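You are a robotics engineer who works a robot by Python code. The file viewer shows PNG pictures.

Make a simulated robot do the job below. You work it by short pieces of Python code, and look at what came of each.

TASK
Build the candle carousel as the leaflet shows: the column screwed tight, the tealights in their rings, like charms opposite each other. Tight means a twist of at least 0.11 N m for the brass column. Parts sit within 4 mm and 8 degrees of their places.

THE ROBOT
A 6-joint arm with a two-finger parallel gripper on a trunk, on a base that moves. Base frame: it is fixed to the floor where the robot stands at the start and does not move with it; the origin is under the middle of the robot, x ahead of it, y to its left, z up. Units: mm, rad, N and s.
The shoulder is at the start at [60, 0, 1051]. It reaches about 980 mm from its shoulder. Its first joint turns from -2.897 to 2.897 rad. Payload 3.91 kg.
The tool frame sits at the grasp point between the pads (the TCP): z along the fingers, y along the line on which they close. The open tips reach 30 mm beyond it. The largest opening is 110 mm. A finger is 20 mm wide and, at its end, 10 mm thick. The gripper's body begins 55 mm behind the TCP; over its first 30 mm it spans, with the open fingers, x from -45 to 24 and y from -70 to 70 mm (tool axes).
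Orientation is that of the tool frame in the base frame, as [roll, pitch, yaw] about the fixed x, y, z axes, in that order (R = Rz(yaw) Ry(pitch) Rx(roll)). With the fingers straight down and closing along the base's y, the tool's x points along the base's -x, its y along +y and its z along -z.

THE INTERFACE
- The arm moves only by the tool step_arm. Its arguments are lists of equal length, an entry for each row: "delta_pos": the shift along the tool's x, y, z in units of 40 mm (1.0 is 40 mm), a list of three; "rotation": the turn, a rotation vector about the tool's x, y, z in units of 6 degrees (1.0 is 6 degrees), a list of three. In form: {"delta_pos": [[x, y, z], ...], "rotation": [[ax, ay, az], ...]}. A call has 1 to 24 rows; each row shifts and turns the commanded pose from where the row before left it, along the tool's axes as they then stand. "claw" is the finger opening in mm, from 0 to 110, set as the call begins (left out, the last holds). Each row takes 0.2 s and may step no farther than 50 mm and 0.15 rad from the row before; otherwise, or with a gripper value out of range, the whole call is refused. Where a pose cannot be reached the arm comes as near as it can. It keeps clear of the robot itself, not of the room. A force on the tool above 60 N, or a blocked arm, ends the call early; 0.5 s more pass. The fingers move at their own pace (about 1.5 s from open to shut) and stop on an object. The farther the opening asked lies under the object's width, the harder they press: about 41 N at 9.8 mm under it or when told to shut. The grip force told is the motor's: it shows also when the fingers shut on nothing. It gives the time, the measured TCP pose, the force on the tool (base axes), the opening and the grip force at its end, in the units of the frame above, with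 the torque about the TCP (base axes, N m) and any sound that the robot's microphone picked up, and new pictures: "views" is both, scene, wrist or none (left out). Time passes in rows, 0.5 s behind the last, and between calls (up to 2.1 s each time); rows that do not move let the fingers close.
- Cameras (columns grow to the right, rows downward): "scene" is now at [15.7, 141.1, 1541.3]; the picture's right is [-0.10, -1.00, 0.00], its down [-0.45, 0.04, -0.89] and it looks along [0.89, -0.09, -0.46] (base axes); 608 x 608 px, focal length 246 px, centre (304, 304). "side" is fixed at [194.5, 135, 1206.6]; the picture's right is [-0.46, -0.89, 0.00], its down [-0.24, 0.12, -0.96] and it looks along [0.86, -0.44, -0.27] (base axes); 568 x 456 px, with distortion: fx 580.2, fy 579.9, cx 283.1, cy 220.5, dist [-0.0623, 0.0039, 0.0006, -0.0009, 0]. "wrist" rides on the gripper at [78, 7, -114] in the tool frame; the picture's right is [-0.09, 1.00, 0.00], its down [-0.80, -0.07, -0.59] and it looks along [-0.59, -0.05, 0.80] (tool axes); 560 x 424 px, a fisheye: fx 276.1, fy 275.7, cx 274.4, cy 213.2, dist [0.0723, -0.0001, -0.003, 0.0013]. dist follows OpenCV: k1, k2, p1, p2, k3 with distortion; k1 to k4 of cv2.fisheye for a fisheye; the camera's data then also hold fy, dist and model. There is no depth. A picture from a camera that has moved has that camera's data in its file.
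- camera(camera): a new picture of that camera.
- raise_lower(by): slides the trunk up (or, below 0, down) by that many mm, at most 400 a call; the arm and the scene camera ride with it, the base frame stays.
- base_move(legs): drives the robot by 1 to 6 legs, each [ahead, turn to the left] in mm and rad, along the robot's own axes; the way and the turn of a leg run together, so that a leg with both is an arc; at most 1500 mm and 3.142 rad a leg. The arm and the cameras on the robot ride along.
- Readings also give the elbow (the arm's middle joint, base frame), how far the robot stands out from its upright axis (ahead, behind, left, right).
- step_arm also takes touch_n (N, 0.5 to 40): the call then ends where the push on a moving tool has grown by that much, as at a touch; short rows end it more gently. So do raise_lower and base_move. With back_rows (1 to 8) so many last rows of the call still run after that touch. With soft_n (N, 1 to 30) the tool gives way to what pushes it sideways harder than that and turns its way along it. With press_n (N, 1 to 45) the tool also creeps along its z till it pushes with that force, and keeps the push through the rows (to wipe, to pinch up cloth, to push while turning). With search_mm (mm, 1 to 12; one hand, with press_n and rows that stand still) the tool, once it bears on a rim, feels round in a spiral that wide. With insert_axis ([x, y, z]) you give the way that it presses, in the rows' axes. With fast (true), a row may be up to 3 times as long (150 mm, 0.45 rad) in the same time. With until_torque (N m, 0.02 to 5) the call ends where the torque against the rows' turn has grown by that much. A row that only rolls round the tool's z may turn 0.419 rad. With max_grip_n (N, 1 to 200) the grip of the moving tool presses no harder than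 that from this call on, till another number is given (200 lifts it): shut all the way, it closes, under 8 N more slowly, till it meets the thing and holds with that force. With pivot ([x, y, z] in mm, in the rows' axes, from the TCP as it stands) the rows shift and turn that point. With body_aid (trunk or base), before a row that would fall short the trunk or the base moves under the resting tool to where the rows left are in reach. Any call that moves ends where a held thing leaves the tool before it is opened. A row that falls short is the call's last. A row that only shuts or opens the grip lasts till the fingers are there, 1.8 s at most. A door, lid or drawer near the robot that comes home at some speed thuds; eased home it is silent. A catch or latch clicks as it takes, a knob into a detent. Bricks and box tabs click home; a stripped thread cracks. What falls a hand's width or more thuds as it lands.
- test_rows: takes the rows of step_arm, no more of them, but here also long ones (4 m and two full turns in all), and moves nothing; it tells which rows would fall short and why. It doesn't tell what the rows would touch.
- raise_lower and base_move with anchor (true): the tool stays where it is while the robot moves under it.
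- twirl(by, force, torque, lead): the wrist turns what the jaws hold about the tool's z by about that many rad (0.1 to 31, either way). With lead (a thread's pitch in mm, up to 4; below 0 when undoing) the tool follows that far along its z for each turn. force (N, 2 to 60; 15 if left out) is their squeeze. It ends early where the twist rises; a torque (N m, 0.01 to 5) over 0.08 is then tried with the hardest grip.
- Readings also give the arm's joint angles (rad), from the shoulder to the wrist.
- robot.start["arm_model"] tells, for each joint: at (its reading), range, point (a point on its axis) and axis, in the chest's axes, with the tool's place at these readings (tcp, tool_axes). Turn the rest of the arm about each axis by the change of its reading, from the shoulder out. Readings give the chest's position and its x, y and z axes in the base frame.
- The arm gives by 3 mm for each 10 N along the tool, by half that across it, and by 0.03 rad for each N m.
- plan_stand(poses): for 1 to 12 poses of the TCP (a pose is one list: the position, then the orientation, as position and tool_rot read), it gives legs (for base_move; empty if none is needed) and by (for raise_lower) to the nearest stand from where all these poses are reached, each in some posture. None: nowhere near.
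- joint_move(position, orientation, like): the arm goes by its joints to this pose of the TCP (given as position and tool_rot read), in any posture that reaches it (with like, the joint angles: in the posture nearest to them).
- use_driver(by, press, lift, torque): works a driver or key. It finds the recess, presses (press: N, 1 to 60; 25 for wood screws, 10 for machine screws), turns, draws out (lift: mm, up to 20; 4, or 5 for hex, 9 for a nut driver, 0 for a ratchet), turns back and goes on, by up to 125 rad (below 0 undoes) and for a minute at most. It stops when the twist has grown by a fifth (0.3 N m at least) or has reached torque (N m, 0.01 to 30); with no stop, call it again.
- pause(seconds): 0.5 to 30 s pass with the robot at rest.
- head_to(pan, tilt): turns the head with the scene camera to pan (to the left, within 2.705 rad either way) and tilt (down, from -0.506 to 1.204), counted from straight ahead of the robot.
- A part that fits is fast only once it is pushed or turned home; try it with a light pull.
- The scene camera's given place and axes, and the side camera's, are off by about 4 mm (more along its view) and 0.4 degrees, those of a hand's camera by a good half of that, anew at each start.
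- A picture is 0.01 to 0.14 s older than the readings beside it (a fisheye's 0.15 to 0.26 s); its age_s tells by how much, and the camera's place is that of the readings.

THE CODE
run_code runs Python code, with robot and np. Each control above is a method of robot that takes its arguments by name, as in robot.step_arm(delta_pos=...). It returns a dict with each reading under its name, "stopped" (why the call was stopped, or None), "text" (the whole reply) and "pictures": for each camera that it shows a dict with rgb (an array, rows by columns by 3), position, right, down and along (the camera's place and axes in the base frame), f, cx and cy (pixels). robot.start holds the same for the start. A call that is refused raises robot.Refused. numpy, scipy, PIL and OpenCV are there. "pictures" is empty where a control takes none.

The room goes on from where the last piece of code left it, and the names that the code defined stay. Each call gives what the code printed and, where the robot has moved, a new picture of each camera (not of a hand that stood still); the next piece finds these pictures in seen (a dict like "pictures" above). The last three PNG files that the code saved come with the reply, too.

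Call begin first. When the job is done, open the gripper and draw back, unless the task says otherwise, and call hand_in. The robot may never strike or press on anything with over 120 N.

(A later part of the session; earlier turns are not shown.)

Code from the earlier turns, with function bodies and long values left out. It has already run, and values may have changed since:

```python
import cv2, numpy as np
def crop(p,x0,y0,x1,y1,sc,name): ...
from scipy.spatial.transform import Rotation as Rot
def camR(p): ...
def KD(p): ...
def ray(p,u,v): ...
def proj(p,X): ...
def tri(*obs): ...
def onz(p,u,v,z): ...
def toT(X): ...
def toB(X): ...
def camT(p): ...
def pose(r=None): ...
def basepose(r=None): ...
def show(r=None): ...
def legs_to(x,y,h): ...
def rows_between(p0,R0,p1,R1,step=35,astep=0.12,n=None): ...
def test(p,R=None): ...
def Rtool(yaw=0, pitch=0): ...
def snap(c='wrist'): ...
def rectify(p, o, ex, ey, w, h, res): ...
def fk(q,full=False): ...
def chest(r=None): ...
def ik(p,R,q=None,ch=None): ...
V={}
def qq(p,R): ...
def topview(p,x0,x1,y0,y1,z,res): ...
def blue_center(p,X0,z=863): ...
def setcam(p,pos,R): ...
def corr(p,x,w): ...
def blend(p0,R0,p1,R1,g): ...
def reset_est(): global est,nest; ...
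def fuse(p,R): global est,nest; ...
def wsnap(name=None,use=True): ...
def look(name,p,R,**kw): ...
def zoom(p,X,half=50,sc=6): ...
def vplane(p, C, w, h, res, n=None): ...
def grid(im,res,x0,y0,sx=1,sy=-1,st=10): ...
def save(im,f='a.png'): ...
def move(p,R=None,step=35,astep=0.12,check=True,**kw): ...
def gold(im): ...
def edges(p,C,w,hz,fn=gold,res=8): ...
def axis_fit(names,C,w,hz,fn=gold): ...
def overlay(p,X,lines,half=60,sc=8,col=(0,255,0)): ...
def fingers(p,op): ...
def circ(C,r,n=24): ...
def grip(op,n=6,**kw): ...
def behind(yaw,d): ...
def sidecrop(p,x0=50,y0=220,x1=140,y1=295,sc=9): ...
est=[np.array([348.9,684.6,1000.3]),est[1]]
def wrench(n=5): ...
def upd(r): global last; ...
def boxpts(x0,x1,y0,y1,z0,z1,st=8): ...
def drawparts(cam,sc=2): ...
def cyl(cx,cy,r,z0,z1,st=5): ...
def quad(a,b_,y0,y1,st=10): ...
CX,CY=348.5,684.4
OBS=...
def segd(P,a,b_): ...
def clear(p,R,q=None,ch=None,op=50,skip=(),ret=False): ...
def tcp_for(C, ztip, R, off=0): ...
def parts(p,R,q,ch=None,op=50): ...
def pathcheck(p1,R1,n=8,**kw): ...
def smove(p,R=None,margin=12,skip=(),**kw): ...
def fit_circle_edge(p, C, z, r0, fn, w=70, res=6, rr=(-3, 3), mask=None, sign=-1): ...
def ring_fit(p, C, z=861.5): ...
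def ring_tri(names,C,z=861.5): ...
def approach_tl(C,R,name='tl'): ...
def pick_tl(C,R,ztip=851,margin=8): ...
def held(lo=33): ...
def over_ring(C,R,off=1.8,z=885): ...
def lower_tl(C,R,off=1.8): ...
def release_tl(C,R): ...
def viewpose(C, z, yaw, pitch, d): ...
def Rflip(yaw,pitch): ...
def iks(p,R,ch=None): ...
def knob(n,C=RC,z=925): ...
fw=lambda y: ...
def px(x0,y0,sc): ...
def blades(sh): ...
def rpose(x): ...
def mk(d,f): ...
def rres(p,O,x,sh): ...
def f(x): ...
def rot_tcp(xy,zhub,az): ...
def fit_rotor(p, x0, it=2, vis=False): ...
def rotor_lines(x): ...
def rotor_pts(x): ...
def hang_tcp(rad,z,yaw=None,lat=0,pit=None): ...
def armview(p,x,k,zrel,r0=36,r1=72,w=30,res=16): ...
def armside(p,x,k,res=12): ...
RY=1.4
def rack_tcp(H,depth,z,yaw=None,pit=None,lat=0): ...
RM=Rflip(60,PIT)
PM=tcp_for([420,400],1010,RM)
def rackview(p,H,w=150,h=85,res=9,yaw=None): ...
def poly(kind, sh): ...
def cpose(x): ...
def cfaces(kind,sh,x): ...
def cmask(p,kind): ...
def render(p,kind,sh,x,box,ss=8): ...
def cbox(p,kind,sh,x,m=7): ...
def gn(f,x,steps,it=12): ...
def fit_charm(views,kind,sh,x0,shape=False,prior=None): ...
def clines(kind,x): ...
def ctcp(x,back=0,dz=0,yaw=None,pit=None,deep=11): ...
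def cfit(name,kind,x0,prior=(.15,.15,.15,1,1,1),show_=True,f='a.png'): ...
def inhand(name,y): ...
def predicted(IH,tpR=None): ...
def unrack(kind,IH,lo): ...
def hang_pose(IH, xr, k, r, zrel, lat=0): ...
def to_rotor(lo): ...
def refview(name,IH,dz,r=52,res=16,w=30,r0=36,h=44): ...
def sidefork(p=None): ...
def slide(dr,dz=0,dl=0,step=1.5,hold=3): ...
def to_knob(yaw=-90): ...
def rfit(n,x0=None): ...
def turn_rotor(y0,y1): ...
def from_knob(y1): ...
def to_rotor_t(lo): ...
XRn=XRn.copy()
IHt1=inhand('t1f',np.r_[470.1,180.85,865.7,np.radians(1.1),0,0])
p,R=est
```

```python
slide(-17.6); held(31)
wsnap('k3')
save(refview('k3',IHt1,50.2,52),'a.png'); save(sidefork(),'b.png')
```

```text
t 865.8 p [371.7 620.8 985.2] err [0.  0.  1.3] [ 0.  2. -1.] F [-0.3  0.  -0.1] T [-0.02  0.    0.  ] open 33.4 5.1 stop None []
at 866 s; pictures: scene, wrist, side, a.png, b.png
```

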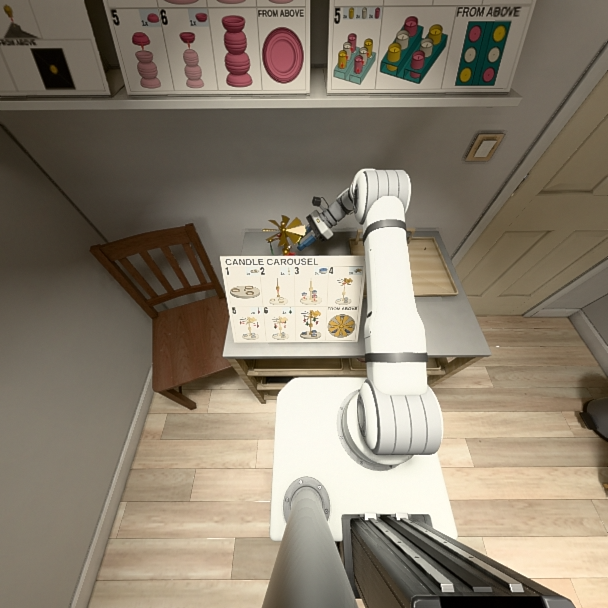

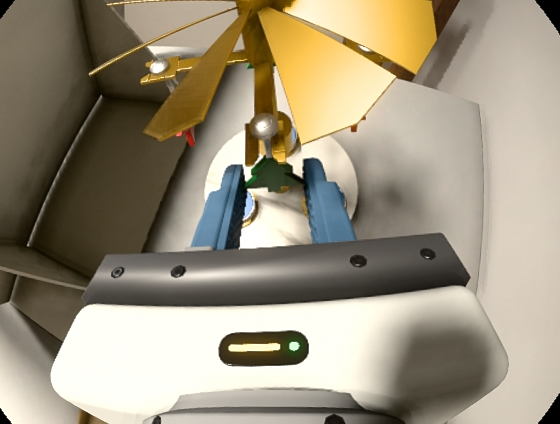

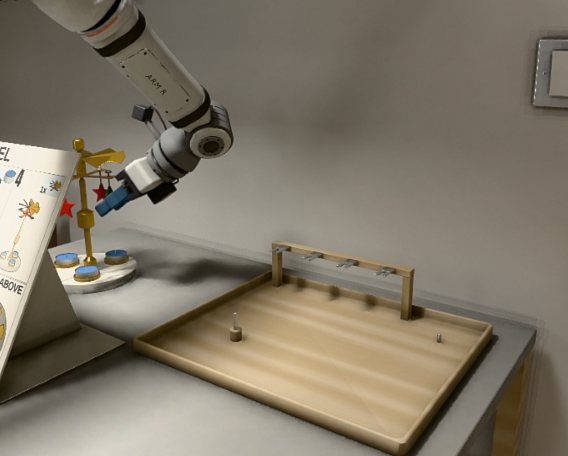

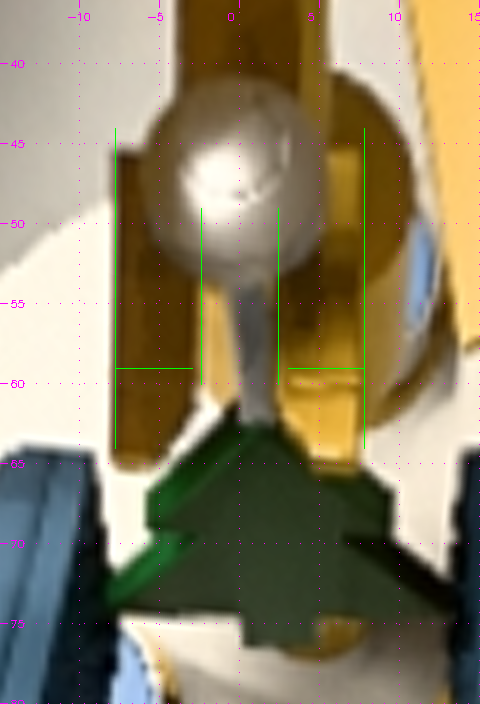

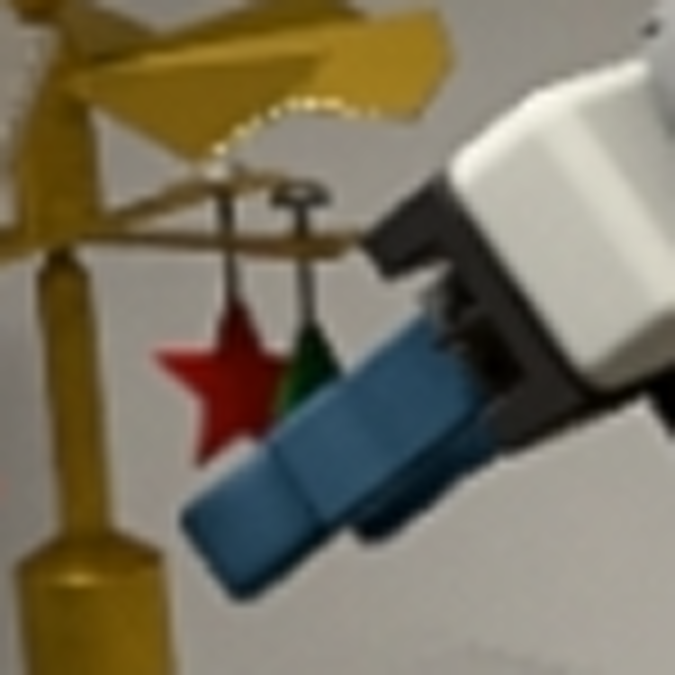

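```python
slide(0,-4.0,-0.2); held(31)
wsnap('k4')
save(refview('k4',IHt1,54.2,52),'a.png'); save(sidefork(),'b.png')
```

```text
t 867.1 p [372.1 621.  980.5] err [0.5 0.1 0.2] [-0.  2. -0.] F [ 0.7 -0.1  0. ] T [0.01 0.03 0.  ] open 33.4 5.6 stop None []
at 867 s; pictures: scene, wrist, side, a.png, b.png
```

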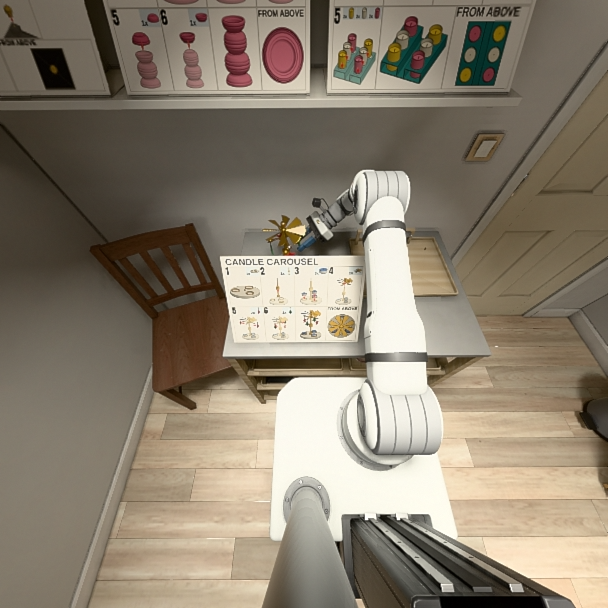

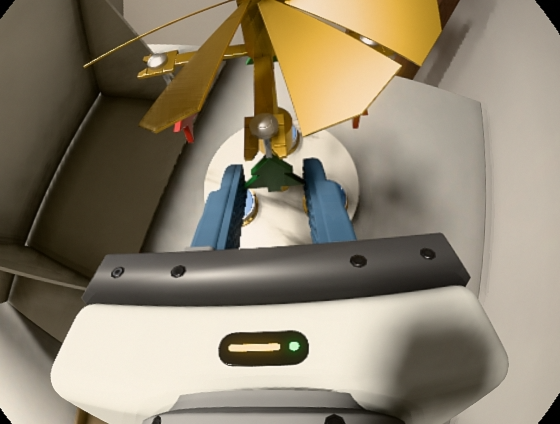

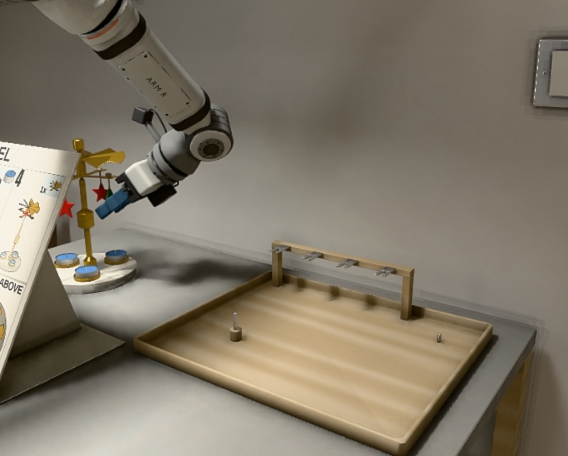

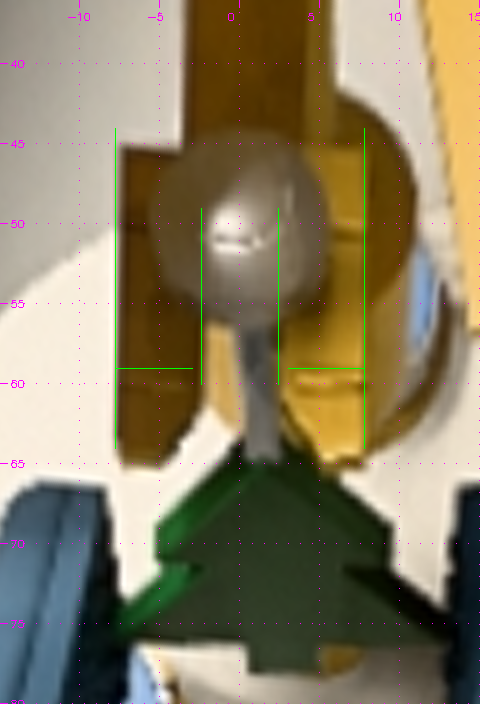

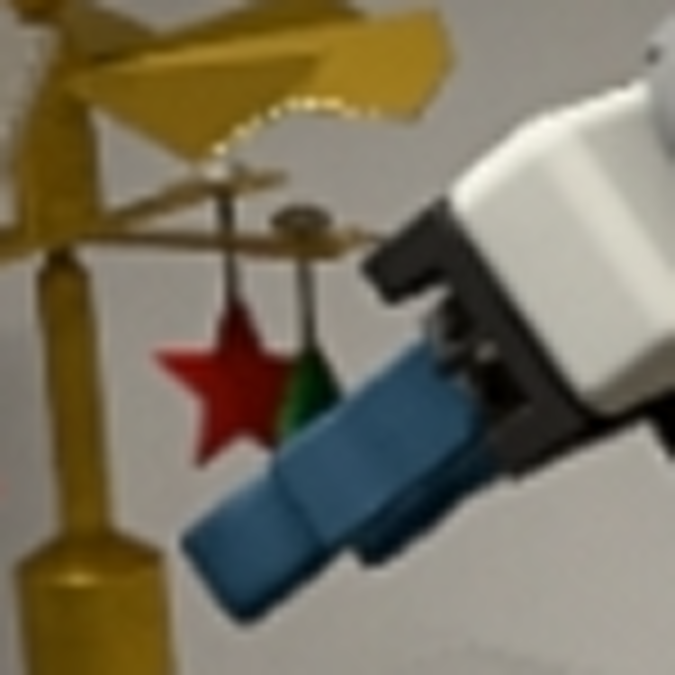

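```python
slide(0,-2.2,0,step=0.8); held(31)
wsnap('k5')
save(refview('k5',IHt1,55.2,52),'a.png'); save(sidefork(),'b.png')
```

```text
t 868.4 p [371.8 620.7 978.2] err [ 0.4 -0.2  0.1] [-0.  1. -0.] F [0.2 0.2 0.1] T [ 0.01 -0.    0.  ] open 33.4 5.5 stop None []
at 868 s; pictures: scene, wrist, side, a.png, b.png
```

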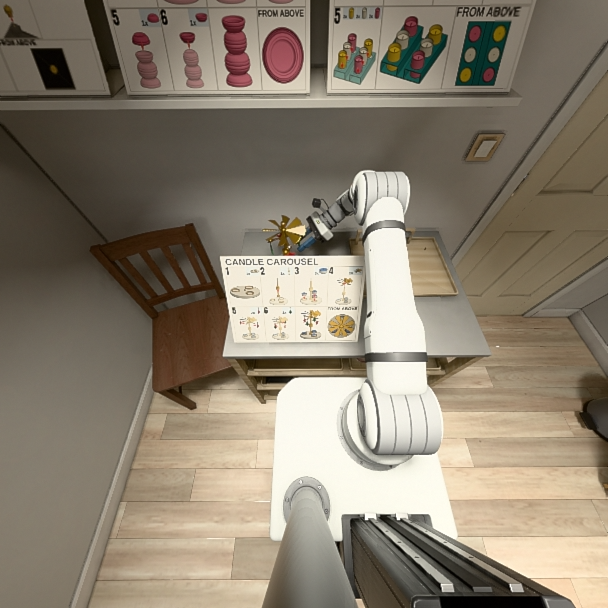

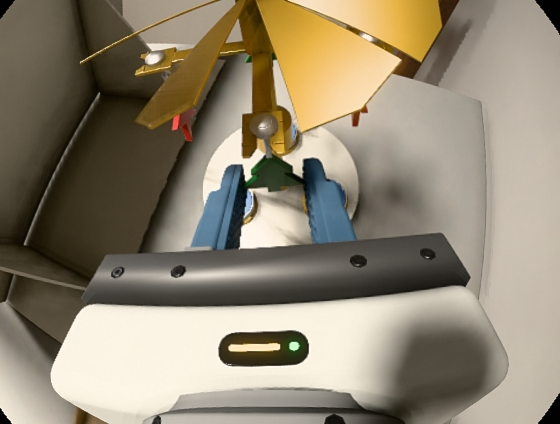

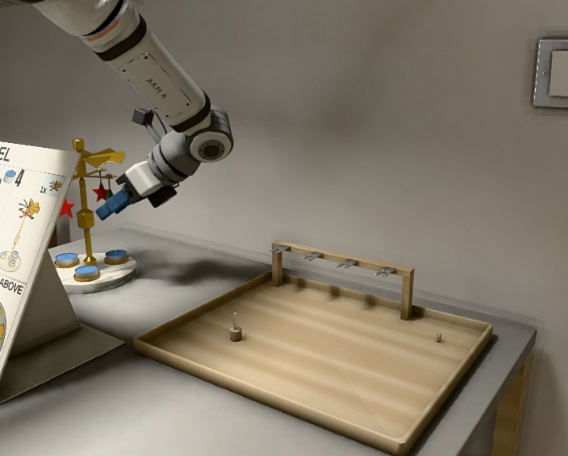

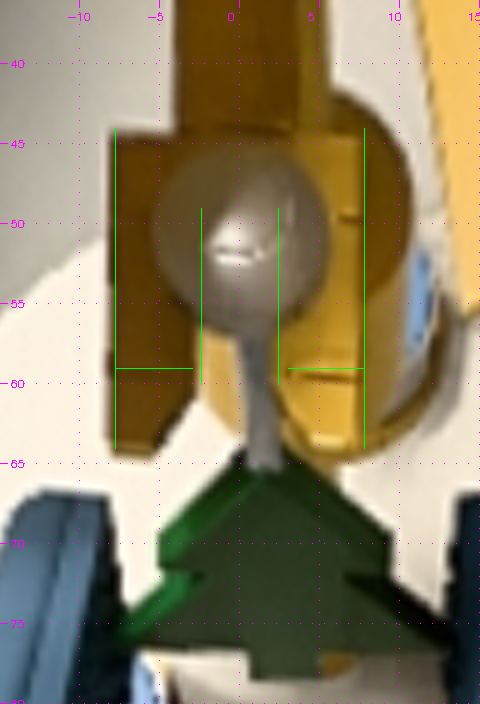

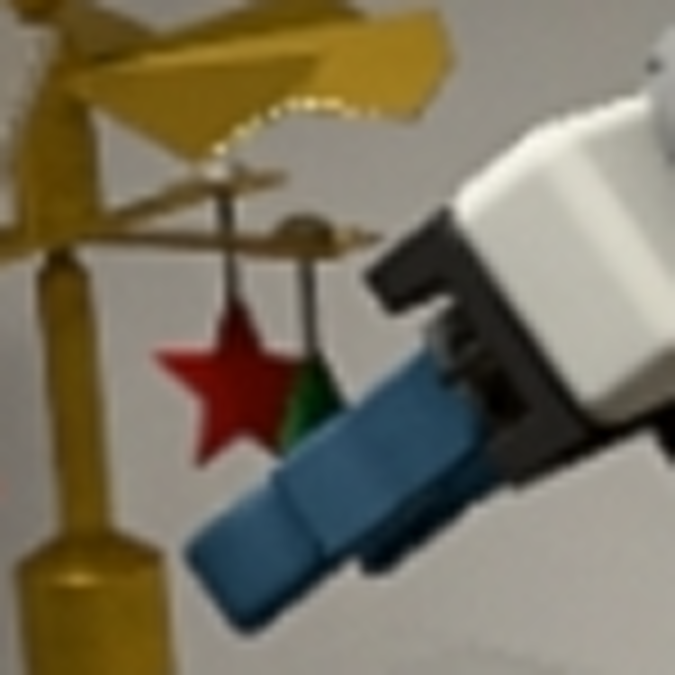

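```python
slide(0,-1.0,-0.3,step=0.6); held(31)
wsnap('k6'); a=refview('k6',IHt1,55.2,52)
grip(42,8,max_grip_n=4)
wsnap('k7'); b=refview('k7',IHt1,55.2,52)
save(np.hstack([a,b]),'a.png'); save(sidefork(),'b.png')
```

```text
t 869.5 p [371.3 621.8 977.3] err [0.2 1.  0.2] [-1.  1.  0.] F [ 0.1 -0.4 -1. ] T [-0.01  0.02 -0.03] open 33.4 4.9 stop None []
grip 42.2 0.1 F [0.4 0.1 0.2] T [-0.   -0.01 -0.01] None [371.5 621.8 976.9]
at 872 s; pictures: scene, wrist, side, a.png, b.png
```

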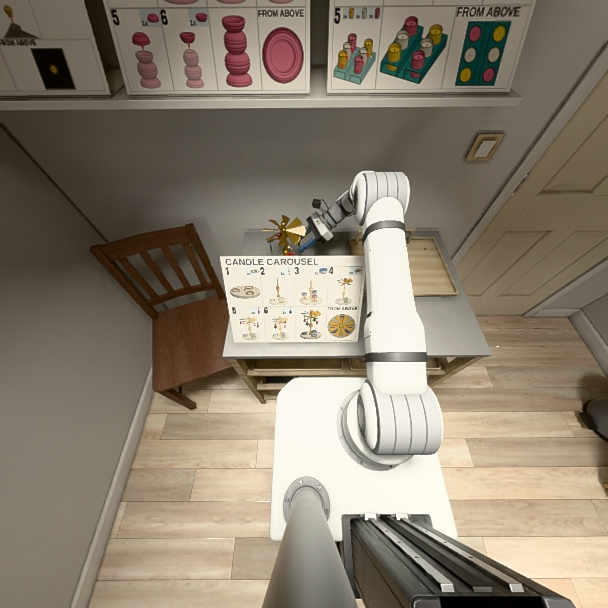

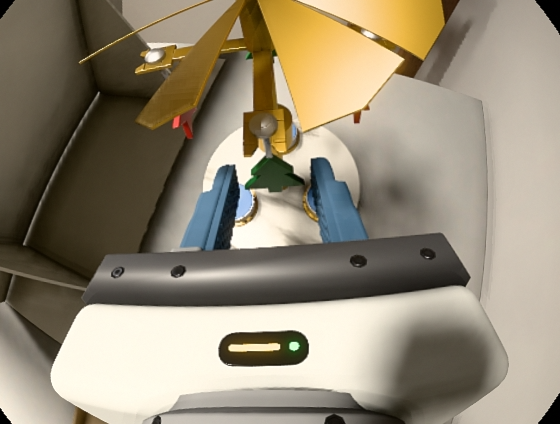

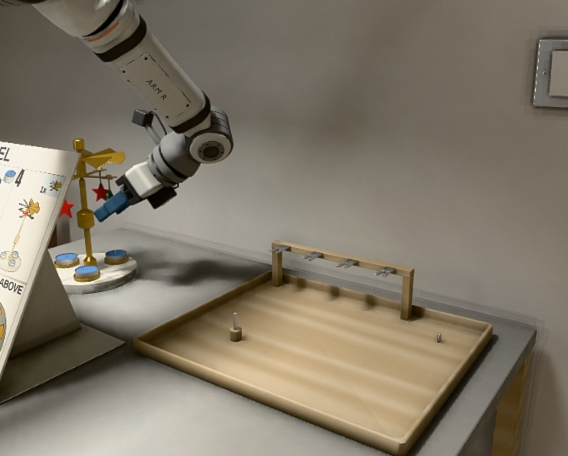

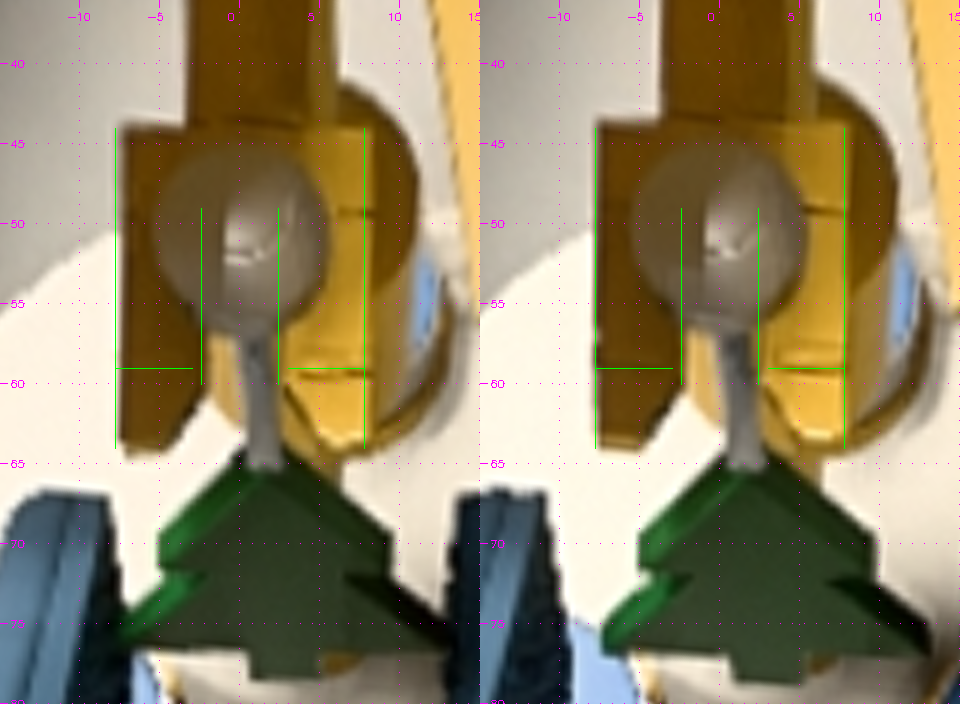

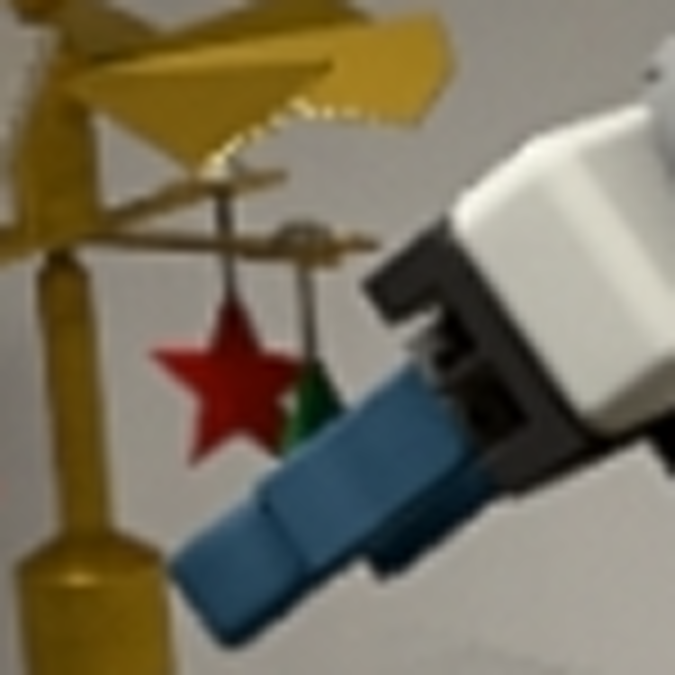

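```python
slide(30,-3,step=4)
smove(*hang_tcp(125,955),step=12,margin=8)
smove(*hang_tcp(135,985,yaw=100,pit=85),step=15,margin=12,hold=3)
wsnap('f1')
im=V['f1']['rgb']; save(cv2.resize(im[0:250,130:430],None,fx=4,fy=4,interpolation=cv2.INTER_CUBIC),'a.png')
save(sidecrop(snap('side'),40,130,150,300,6),'b.png')
```

```text
t 873.8 p [381.7 592.9 973.9] err [ 0.2 -0.2 -0.4] [-1.  0.  0.] F [0.  0.5 0. ] T [-0.01  0.    0.  ] open 42.2 0.0 stop None []
  clr {'hung': (20, 'f2')}
t 875.3 p [397.9 543.6 972.5] err [-0.5 -0.2 -0.1] [ 1. -5.  4.] F [0.5 0.2 0.3] T [-0.03  0.01  0.03] open 42.2 0.0 stop None []
  clr {'rack': (34, 'j6')}
t 877.0 p [378.7 520.2 988.3] err [ 1.6 -1.8  0.7] [ 3. -1.  3.] F [ 0.1 -0.5 -0.4] T [-0.02  0.   -0.01] open 42.2 0.1 stop None []
at 877 s; pictures: scene, wrist, side, a.png, b.png
```

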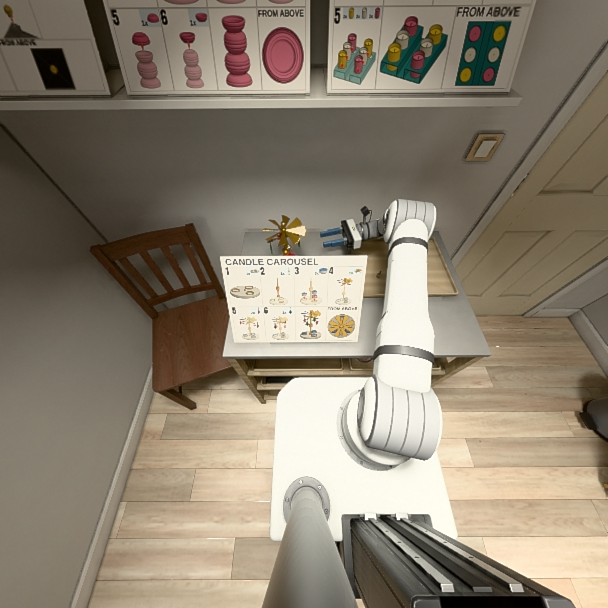

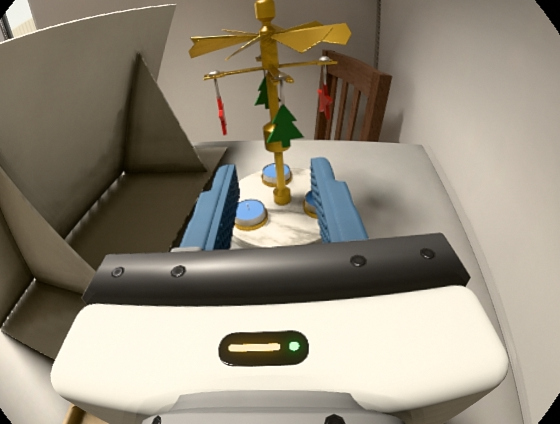

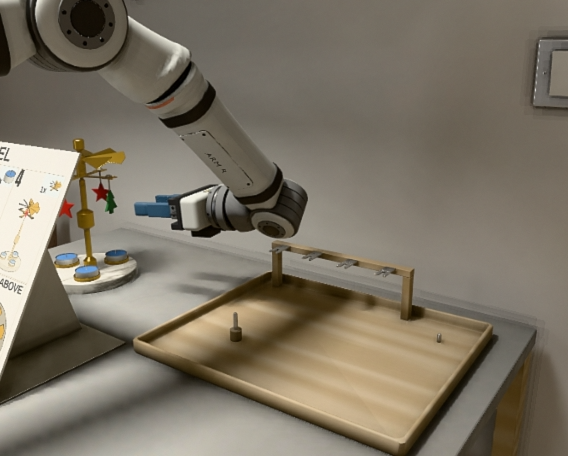

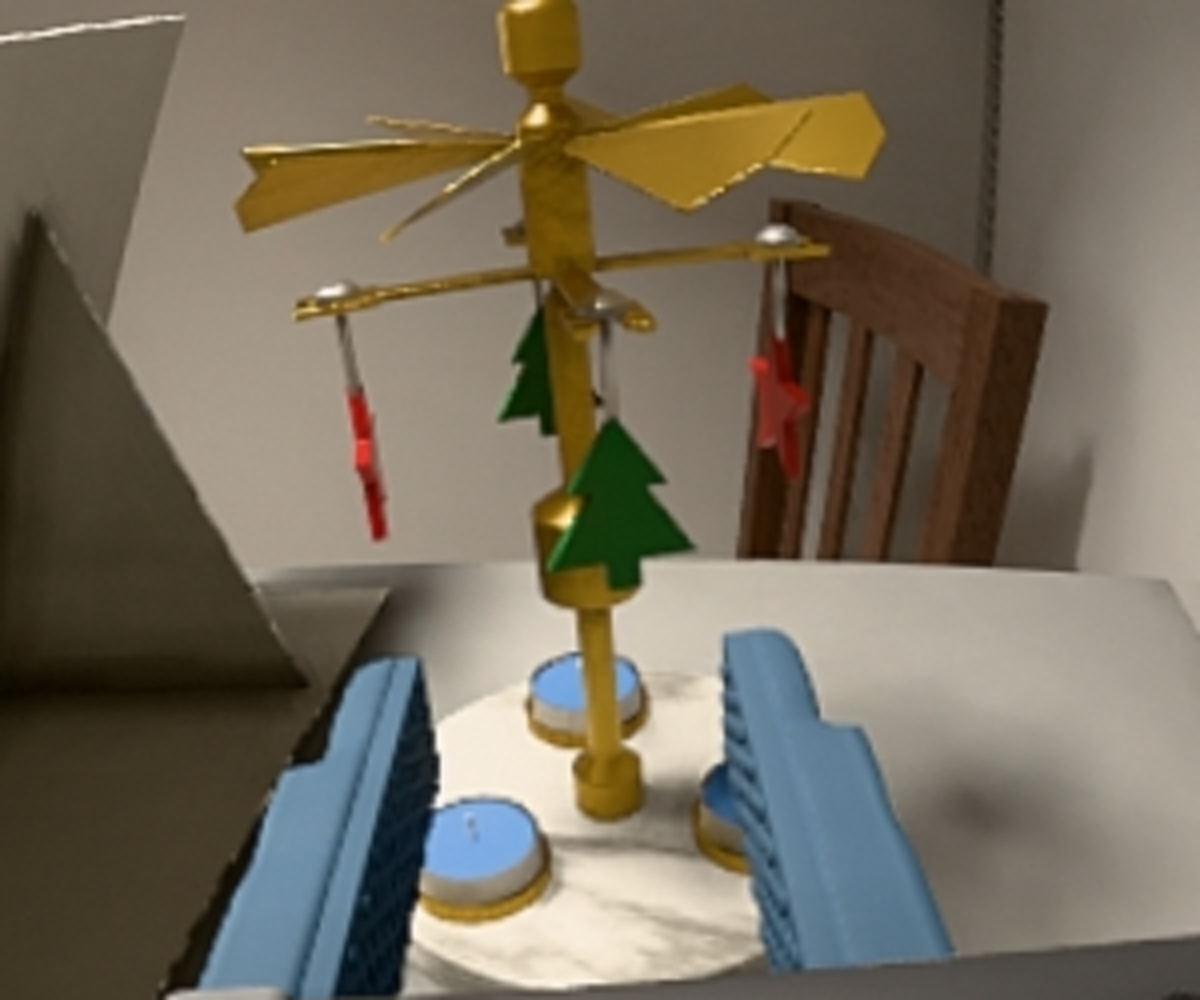

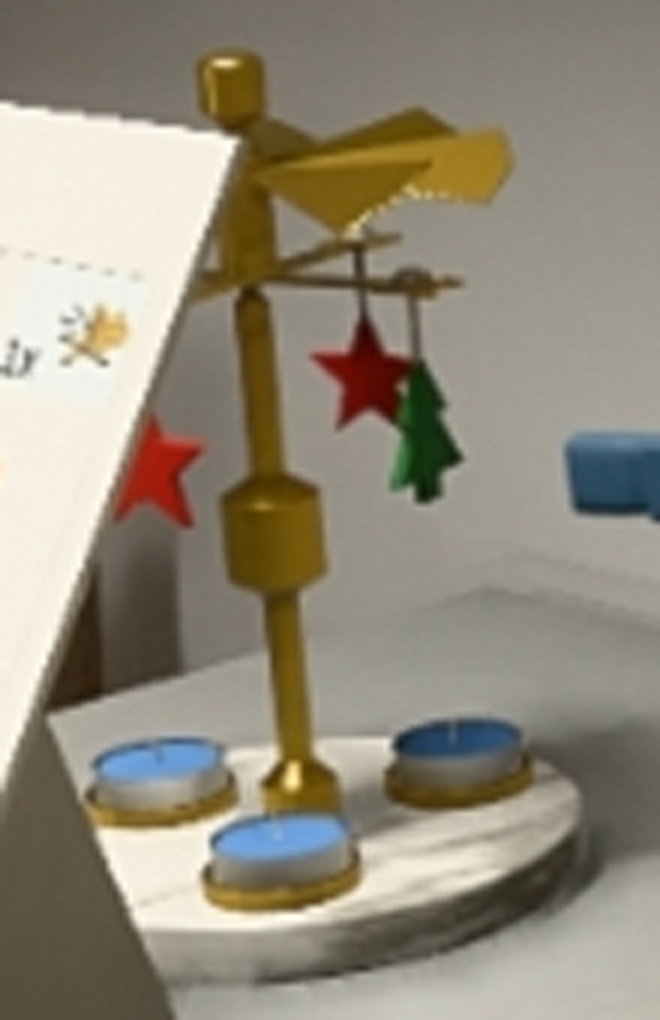

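```python
smove(*hang_tcp(150,1005),step=20)
smove([360,540,1085],Rtool(-80,-25))
smove([CX-1,560,1103],Rtool(-90,0))
smove([CX,CY-50,1103],Rtool(-90,0),step=15,hold=3,margin=2); wsnap('f2')
x0=XRn.copy(); x0[3:5]=0; x=rfit('f2',x0)
c,Rr=rpose(x)
ims=[]
for k in range(4):
    Rk=Rr@Rot.from_euler('z',k*90+0.45,degrees=True).as_matrix(); er,el=Rk[:,0],Rk[:,1]
    im=rectify(V['f2'],c+Rk@[36,-15,-27.5],el,er,30,34,12).copy()
    cv2.circle(im,(15*12,16*12),int(5.7*12),(0,255,0),1); ims.append(im)
save(np.hstack(ims),'a.png')
save(cv2.resize(V['f2']['rgb'][0:230,130:410],None,fx=4,fy=4,interpolation=cv2.INTER_CUBIC),'b.png')
```

```text
t 878.7 p [ 406.   521.4 1023.1] err [-0.8  1.2  0.5] [ 1. -0. -2.] F [-0.1 -0.5  0. ] T [-0.01 -0.02 -0.01] open 42.2 0.1 stop None []
t 880.4 p [ 360.4  537.6 1085. ] err [ 0.4 -2.4  0. ] [-0. -1.  4.] F [ 0.7  0.2 -0.1] T [-0.02  0.    0.  ] open 42.2 0.0 stop None []
  clr {'shelf': (23, 'j6')}
t 881.8 p [ 347.9  560.5 1103.3] err [0.4 0.5 0.3] [-2. -5.  2.] F [-0.1 -0.4  0. ] T [0.02 0.01 0.01] open 42.2 0.0 stop None []
  clr {'shelf': (22, 'j6'), 'rotor': (15, 'f2')}
t 883.4 p [ 348.1  633.8 1102. ] err [-0.4 -0.6 -1. ] [-1. -3.  4.] F [-0.2 -0.1 -0.2] T [ 0.01 -0.02 -0.02] open 42.2 0.1 stop None []
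f2 [ 349.5   685.12 1051.29] [  0.15   0.24 199.43] 70 0.22 knob [ 349.6   685.06 1075.29]
at 883 s; pictures: scene, wrist, side, a.png, b.png
```

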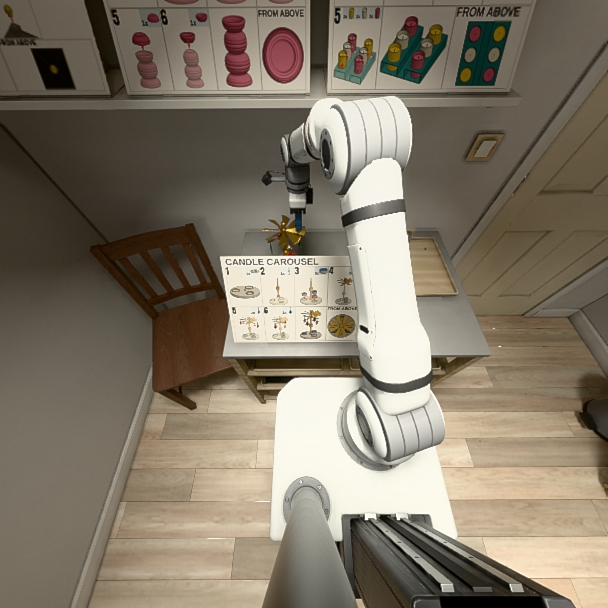

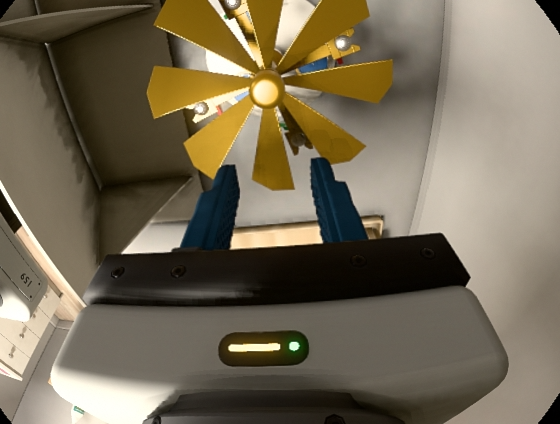

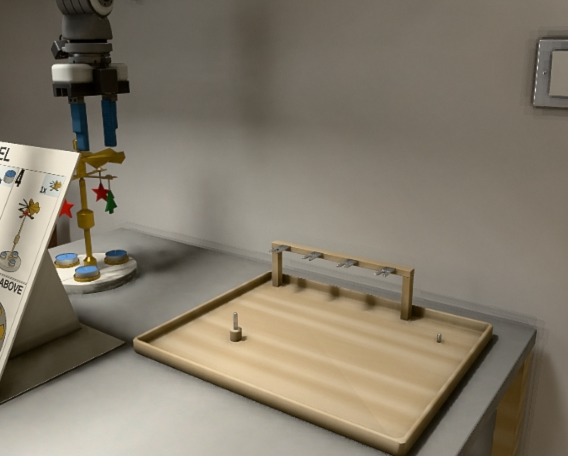

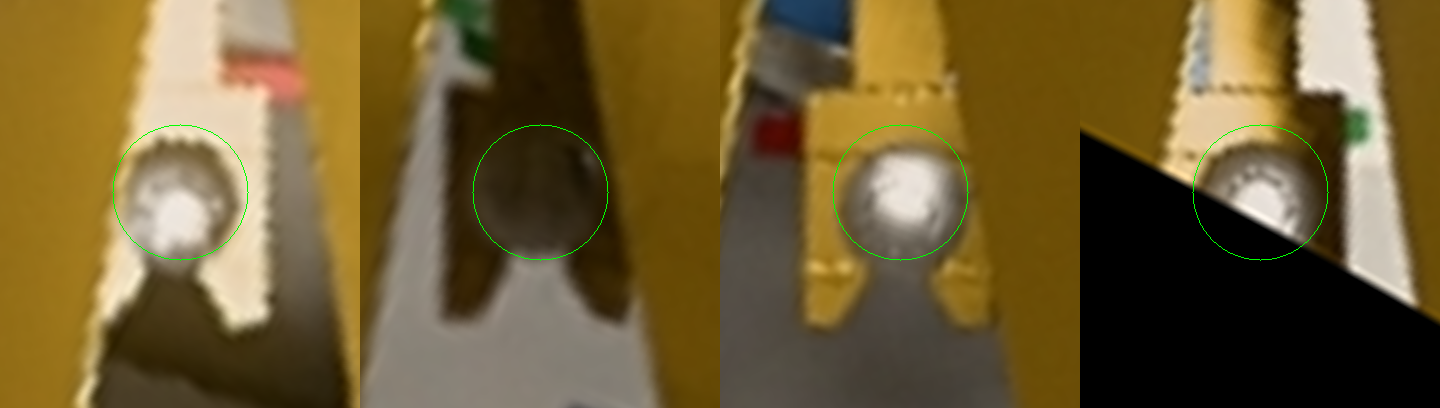

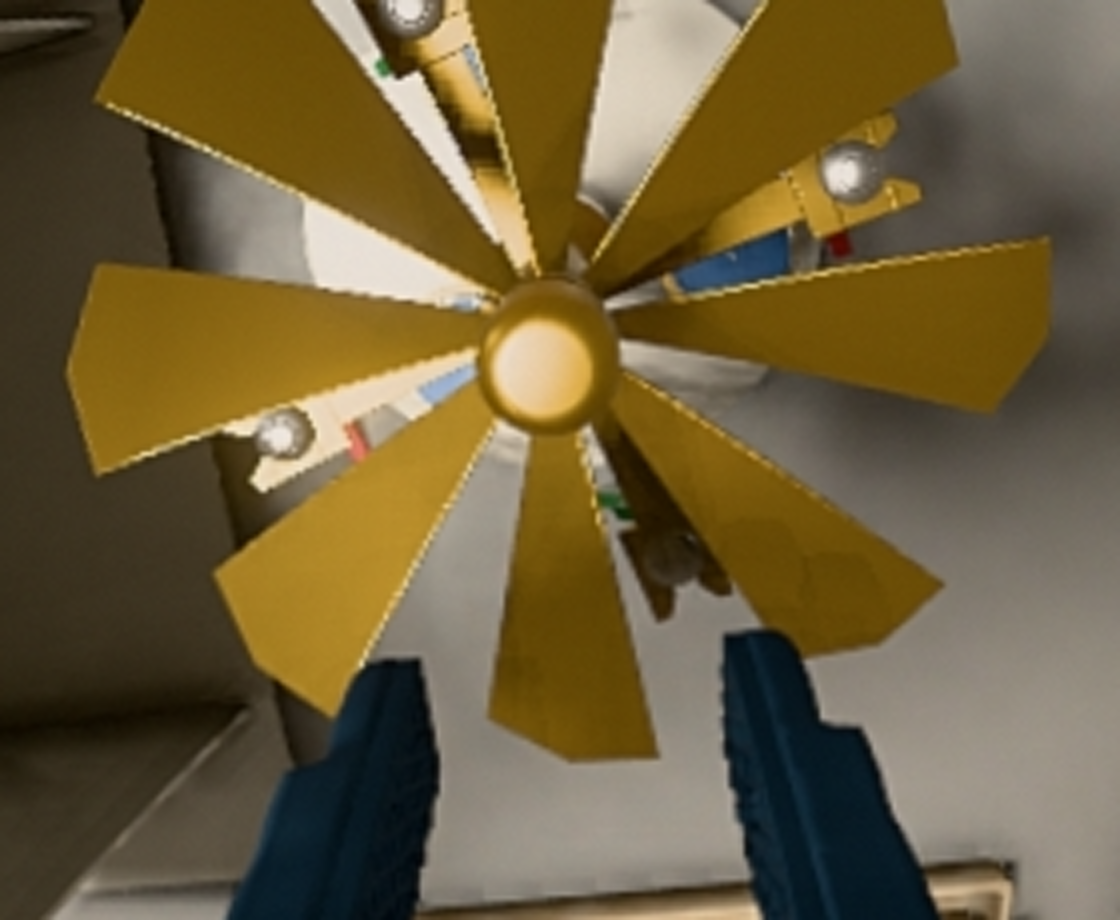

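```python
smove([CX,560,1103],Rtool(-90,0),step=20,margin=2)
smove([320,440,1090],Rtool(-90,0),claw=70,max_grip_n=200)
smove([200,230,1120],Rtool(-90,0))
a=sidecrop(snap('side'),40,130,150,300,5)
r=robot.pause(seconds=5); print(r['text'][:400])
b=sidecrop(snap('side'),40,130,150,300,5)
save(np.hstack([a,b]),'a.png')
```

```text
clr {'shelf': (22, 'j6'), 'rotor': (15, 'f2')}
t 884.8 p [ 348.2  559.7 1102.2] err [-0.3 -0.3 -0.8] [-1. -5.  4.] F [ 1.6 -0.8  0.5] T [-0.    0.01  0.05] open 42.2 0.0 stop None []
  clr {'shelf': (25, 'j6')}
t 886.3 p [ 319.9  438.7 1088.9] err [-0.1 -1.3 -1.1] [-1. -5.  4.] F [-0.4 -1.   1.5] T [ 0.01  0.02 -0.02] open 70.2 0.1 stop None []
t 888.2 p [ 200.5  229.5 1121.3] err [ 0.5 -0.5  1.3] [ 3. -2.  3.] F [ 0.3  0.8 -0.5] T [0.04 0.02 0.01] open 70.2 0.1 stop None []
t: 893.2
position: [726.8, -73.1, 1121.4]
tool_rot: [3.14, -0.001, 0.471]
force: [-0.6, 0.6, -0.2]
mean force: [-0.01, 0.01, 0.02]
torque: [-0.01, 0.01, 0.05]
opening: 70.2
finger_force: 0.1
joint angles: [0.476, 0.408, 0.0, 1.845, 0.002, 0.887, 1.093]
elbow: [727.1, 238.3, 1528.4]
trunk travel left (down, up): [-602.0, 8.0]
robot x, y, heading: [707.2, 488.0, -1.1]
stands out: [566.0, 260.0, 263.
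at 893 s; pictures: scene, wrist, side, a.png
```

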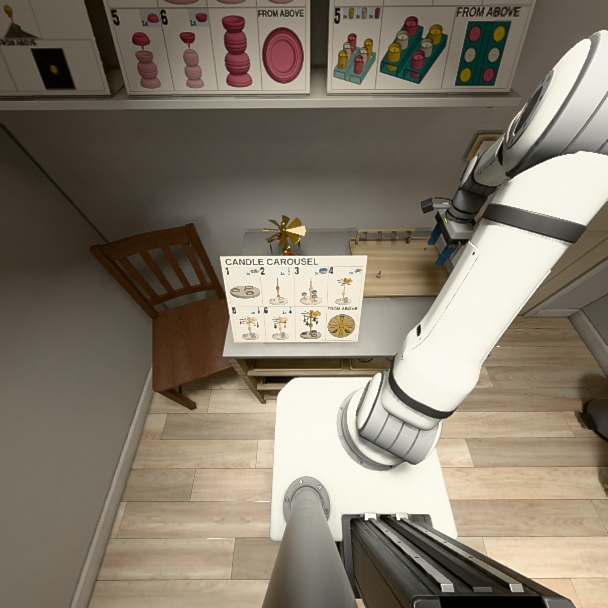

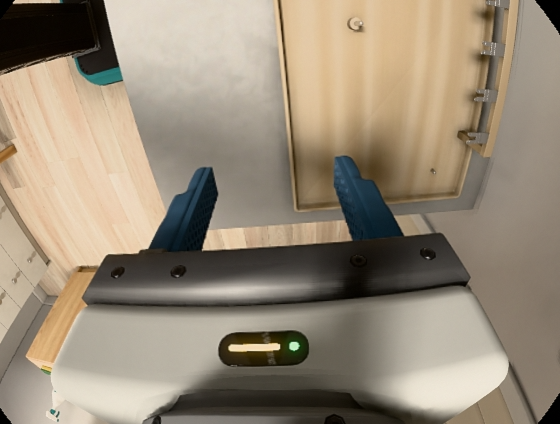

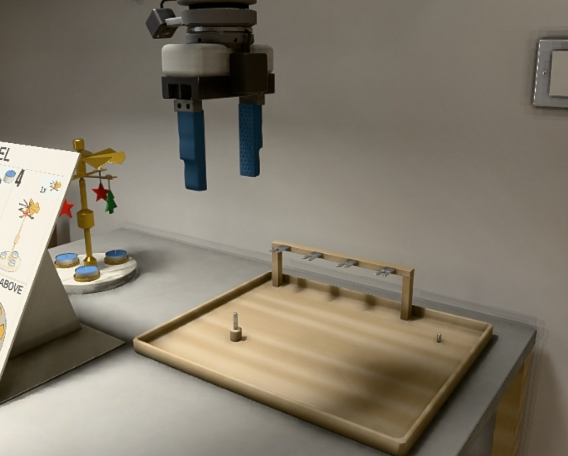

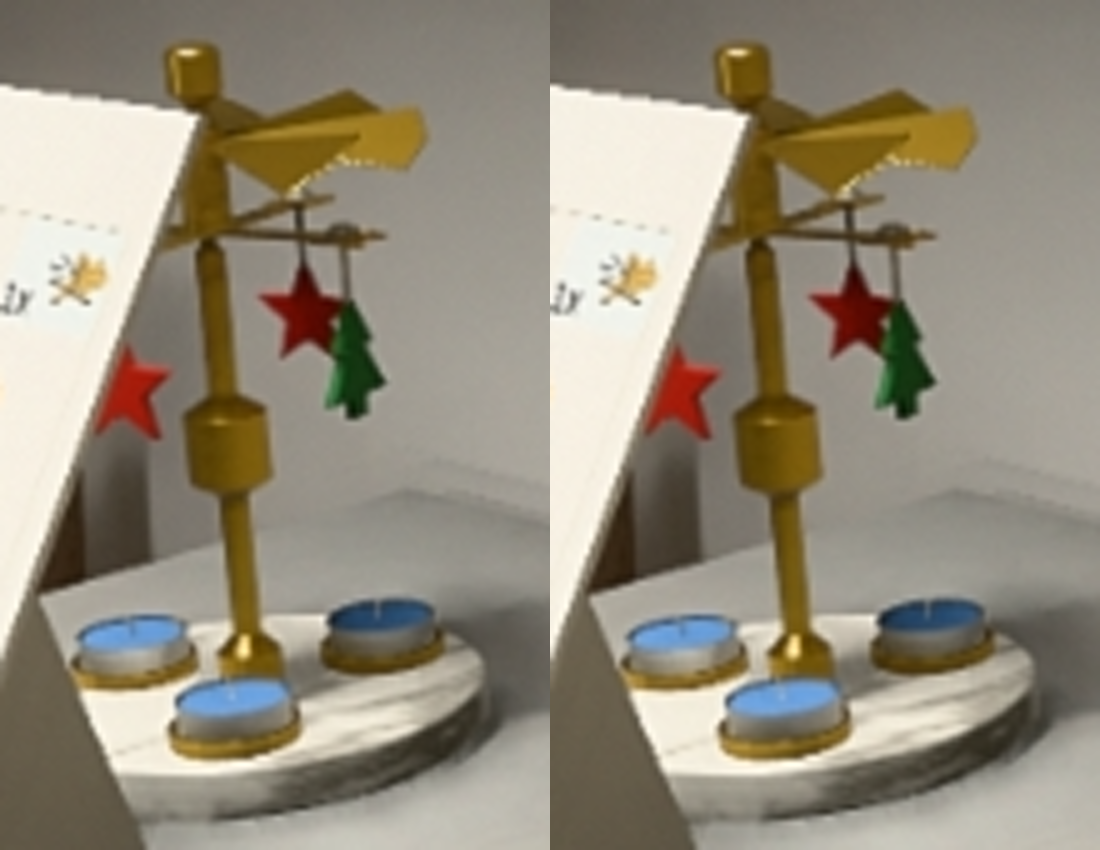

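Request:
hand_in()

```text
Handed in.
```

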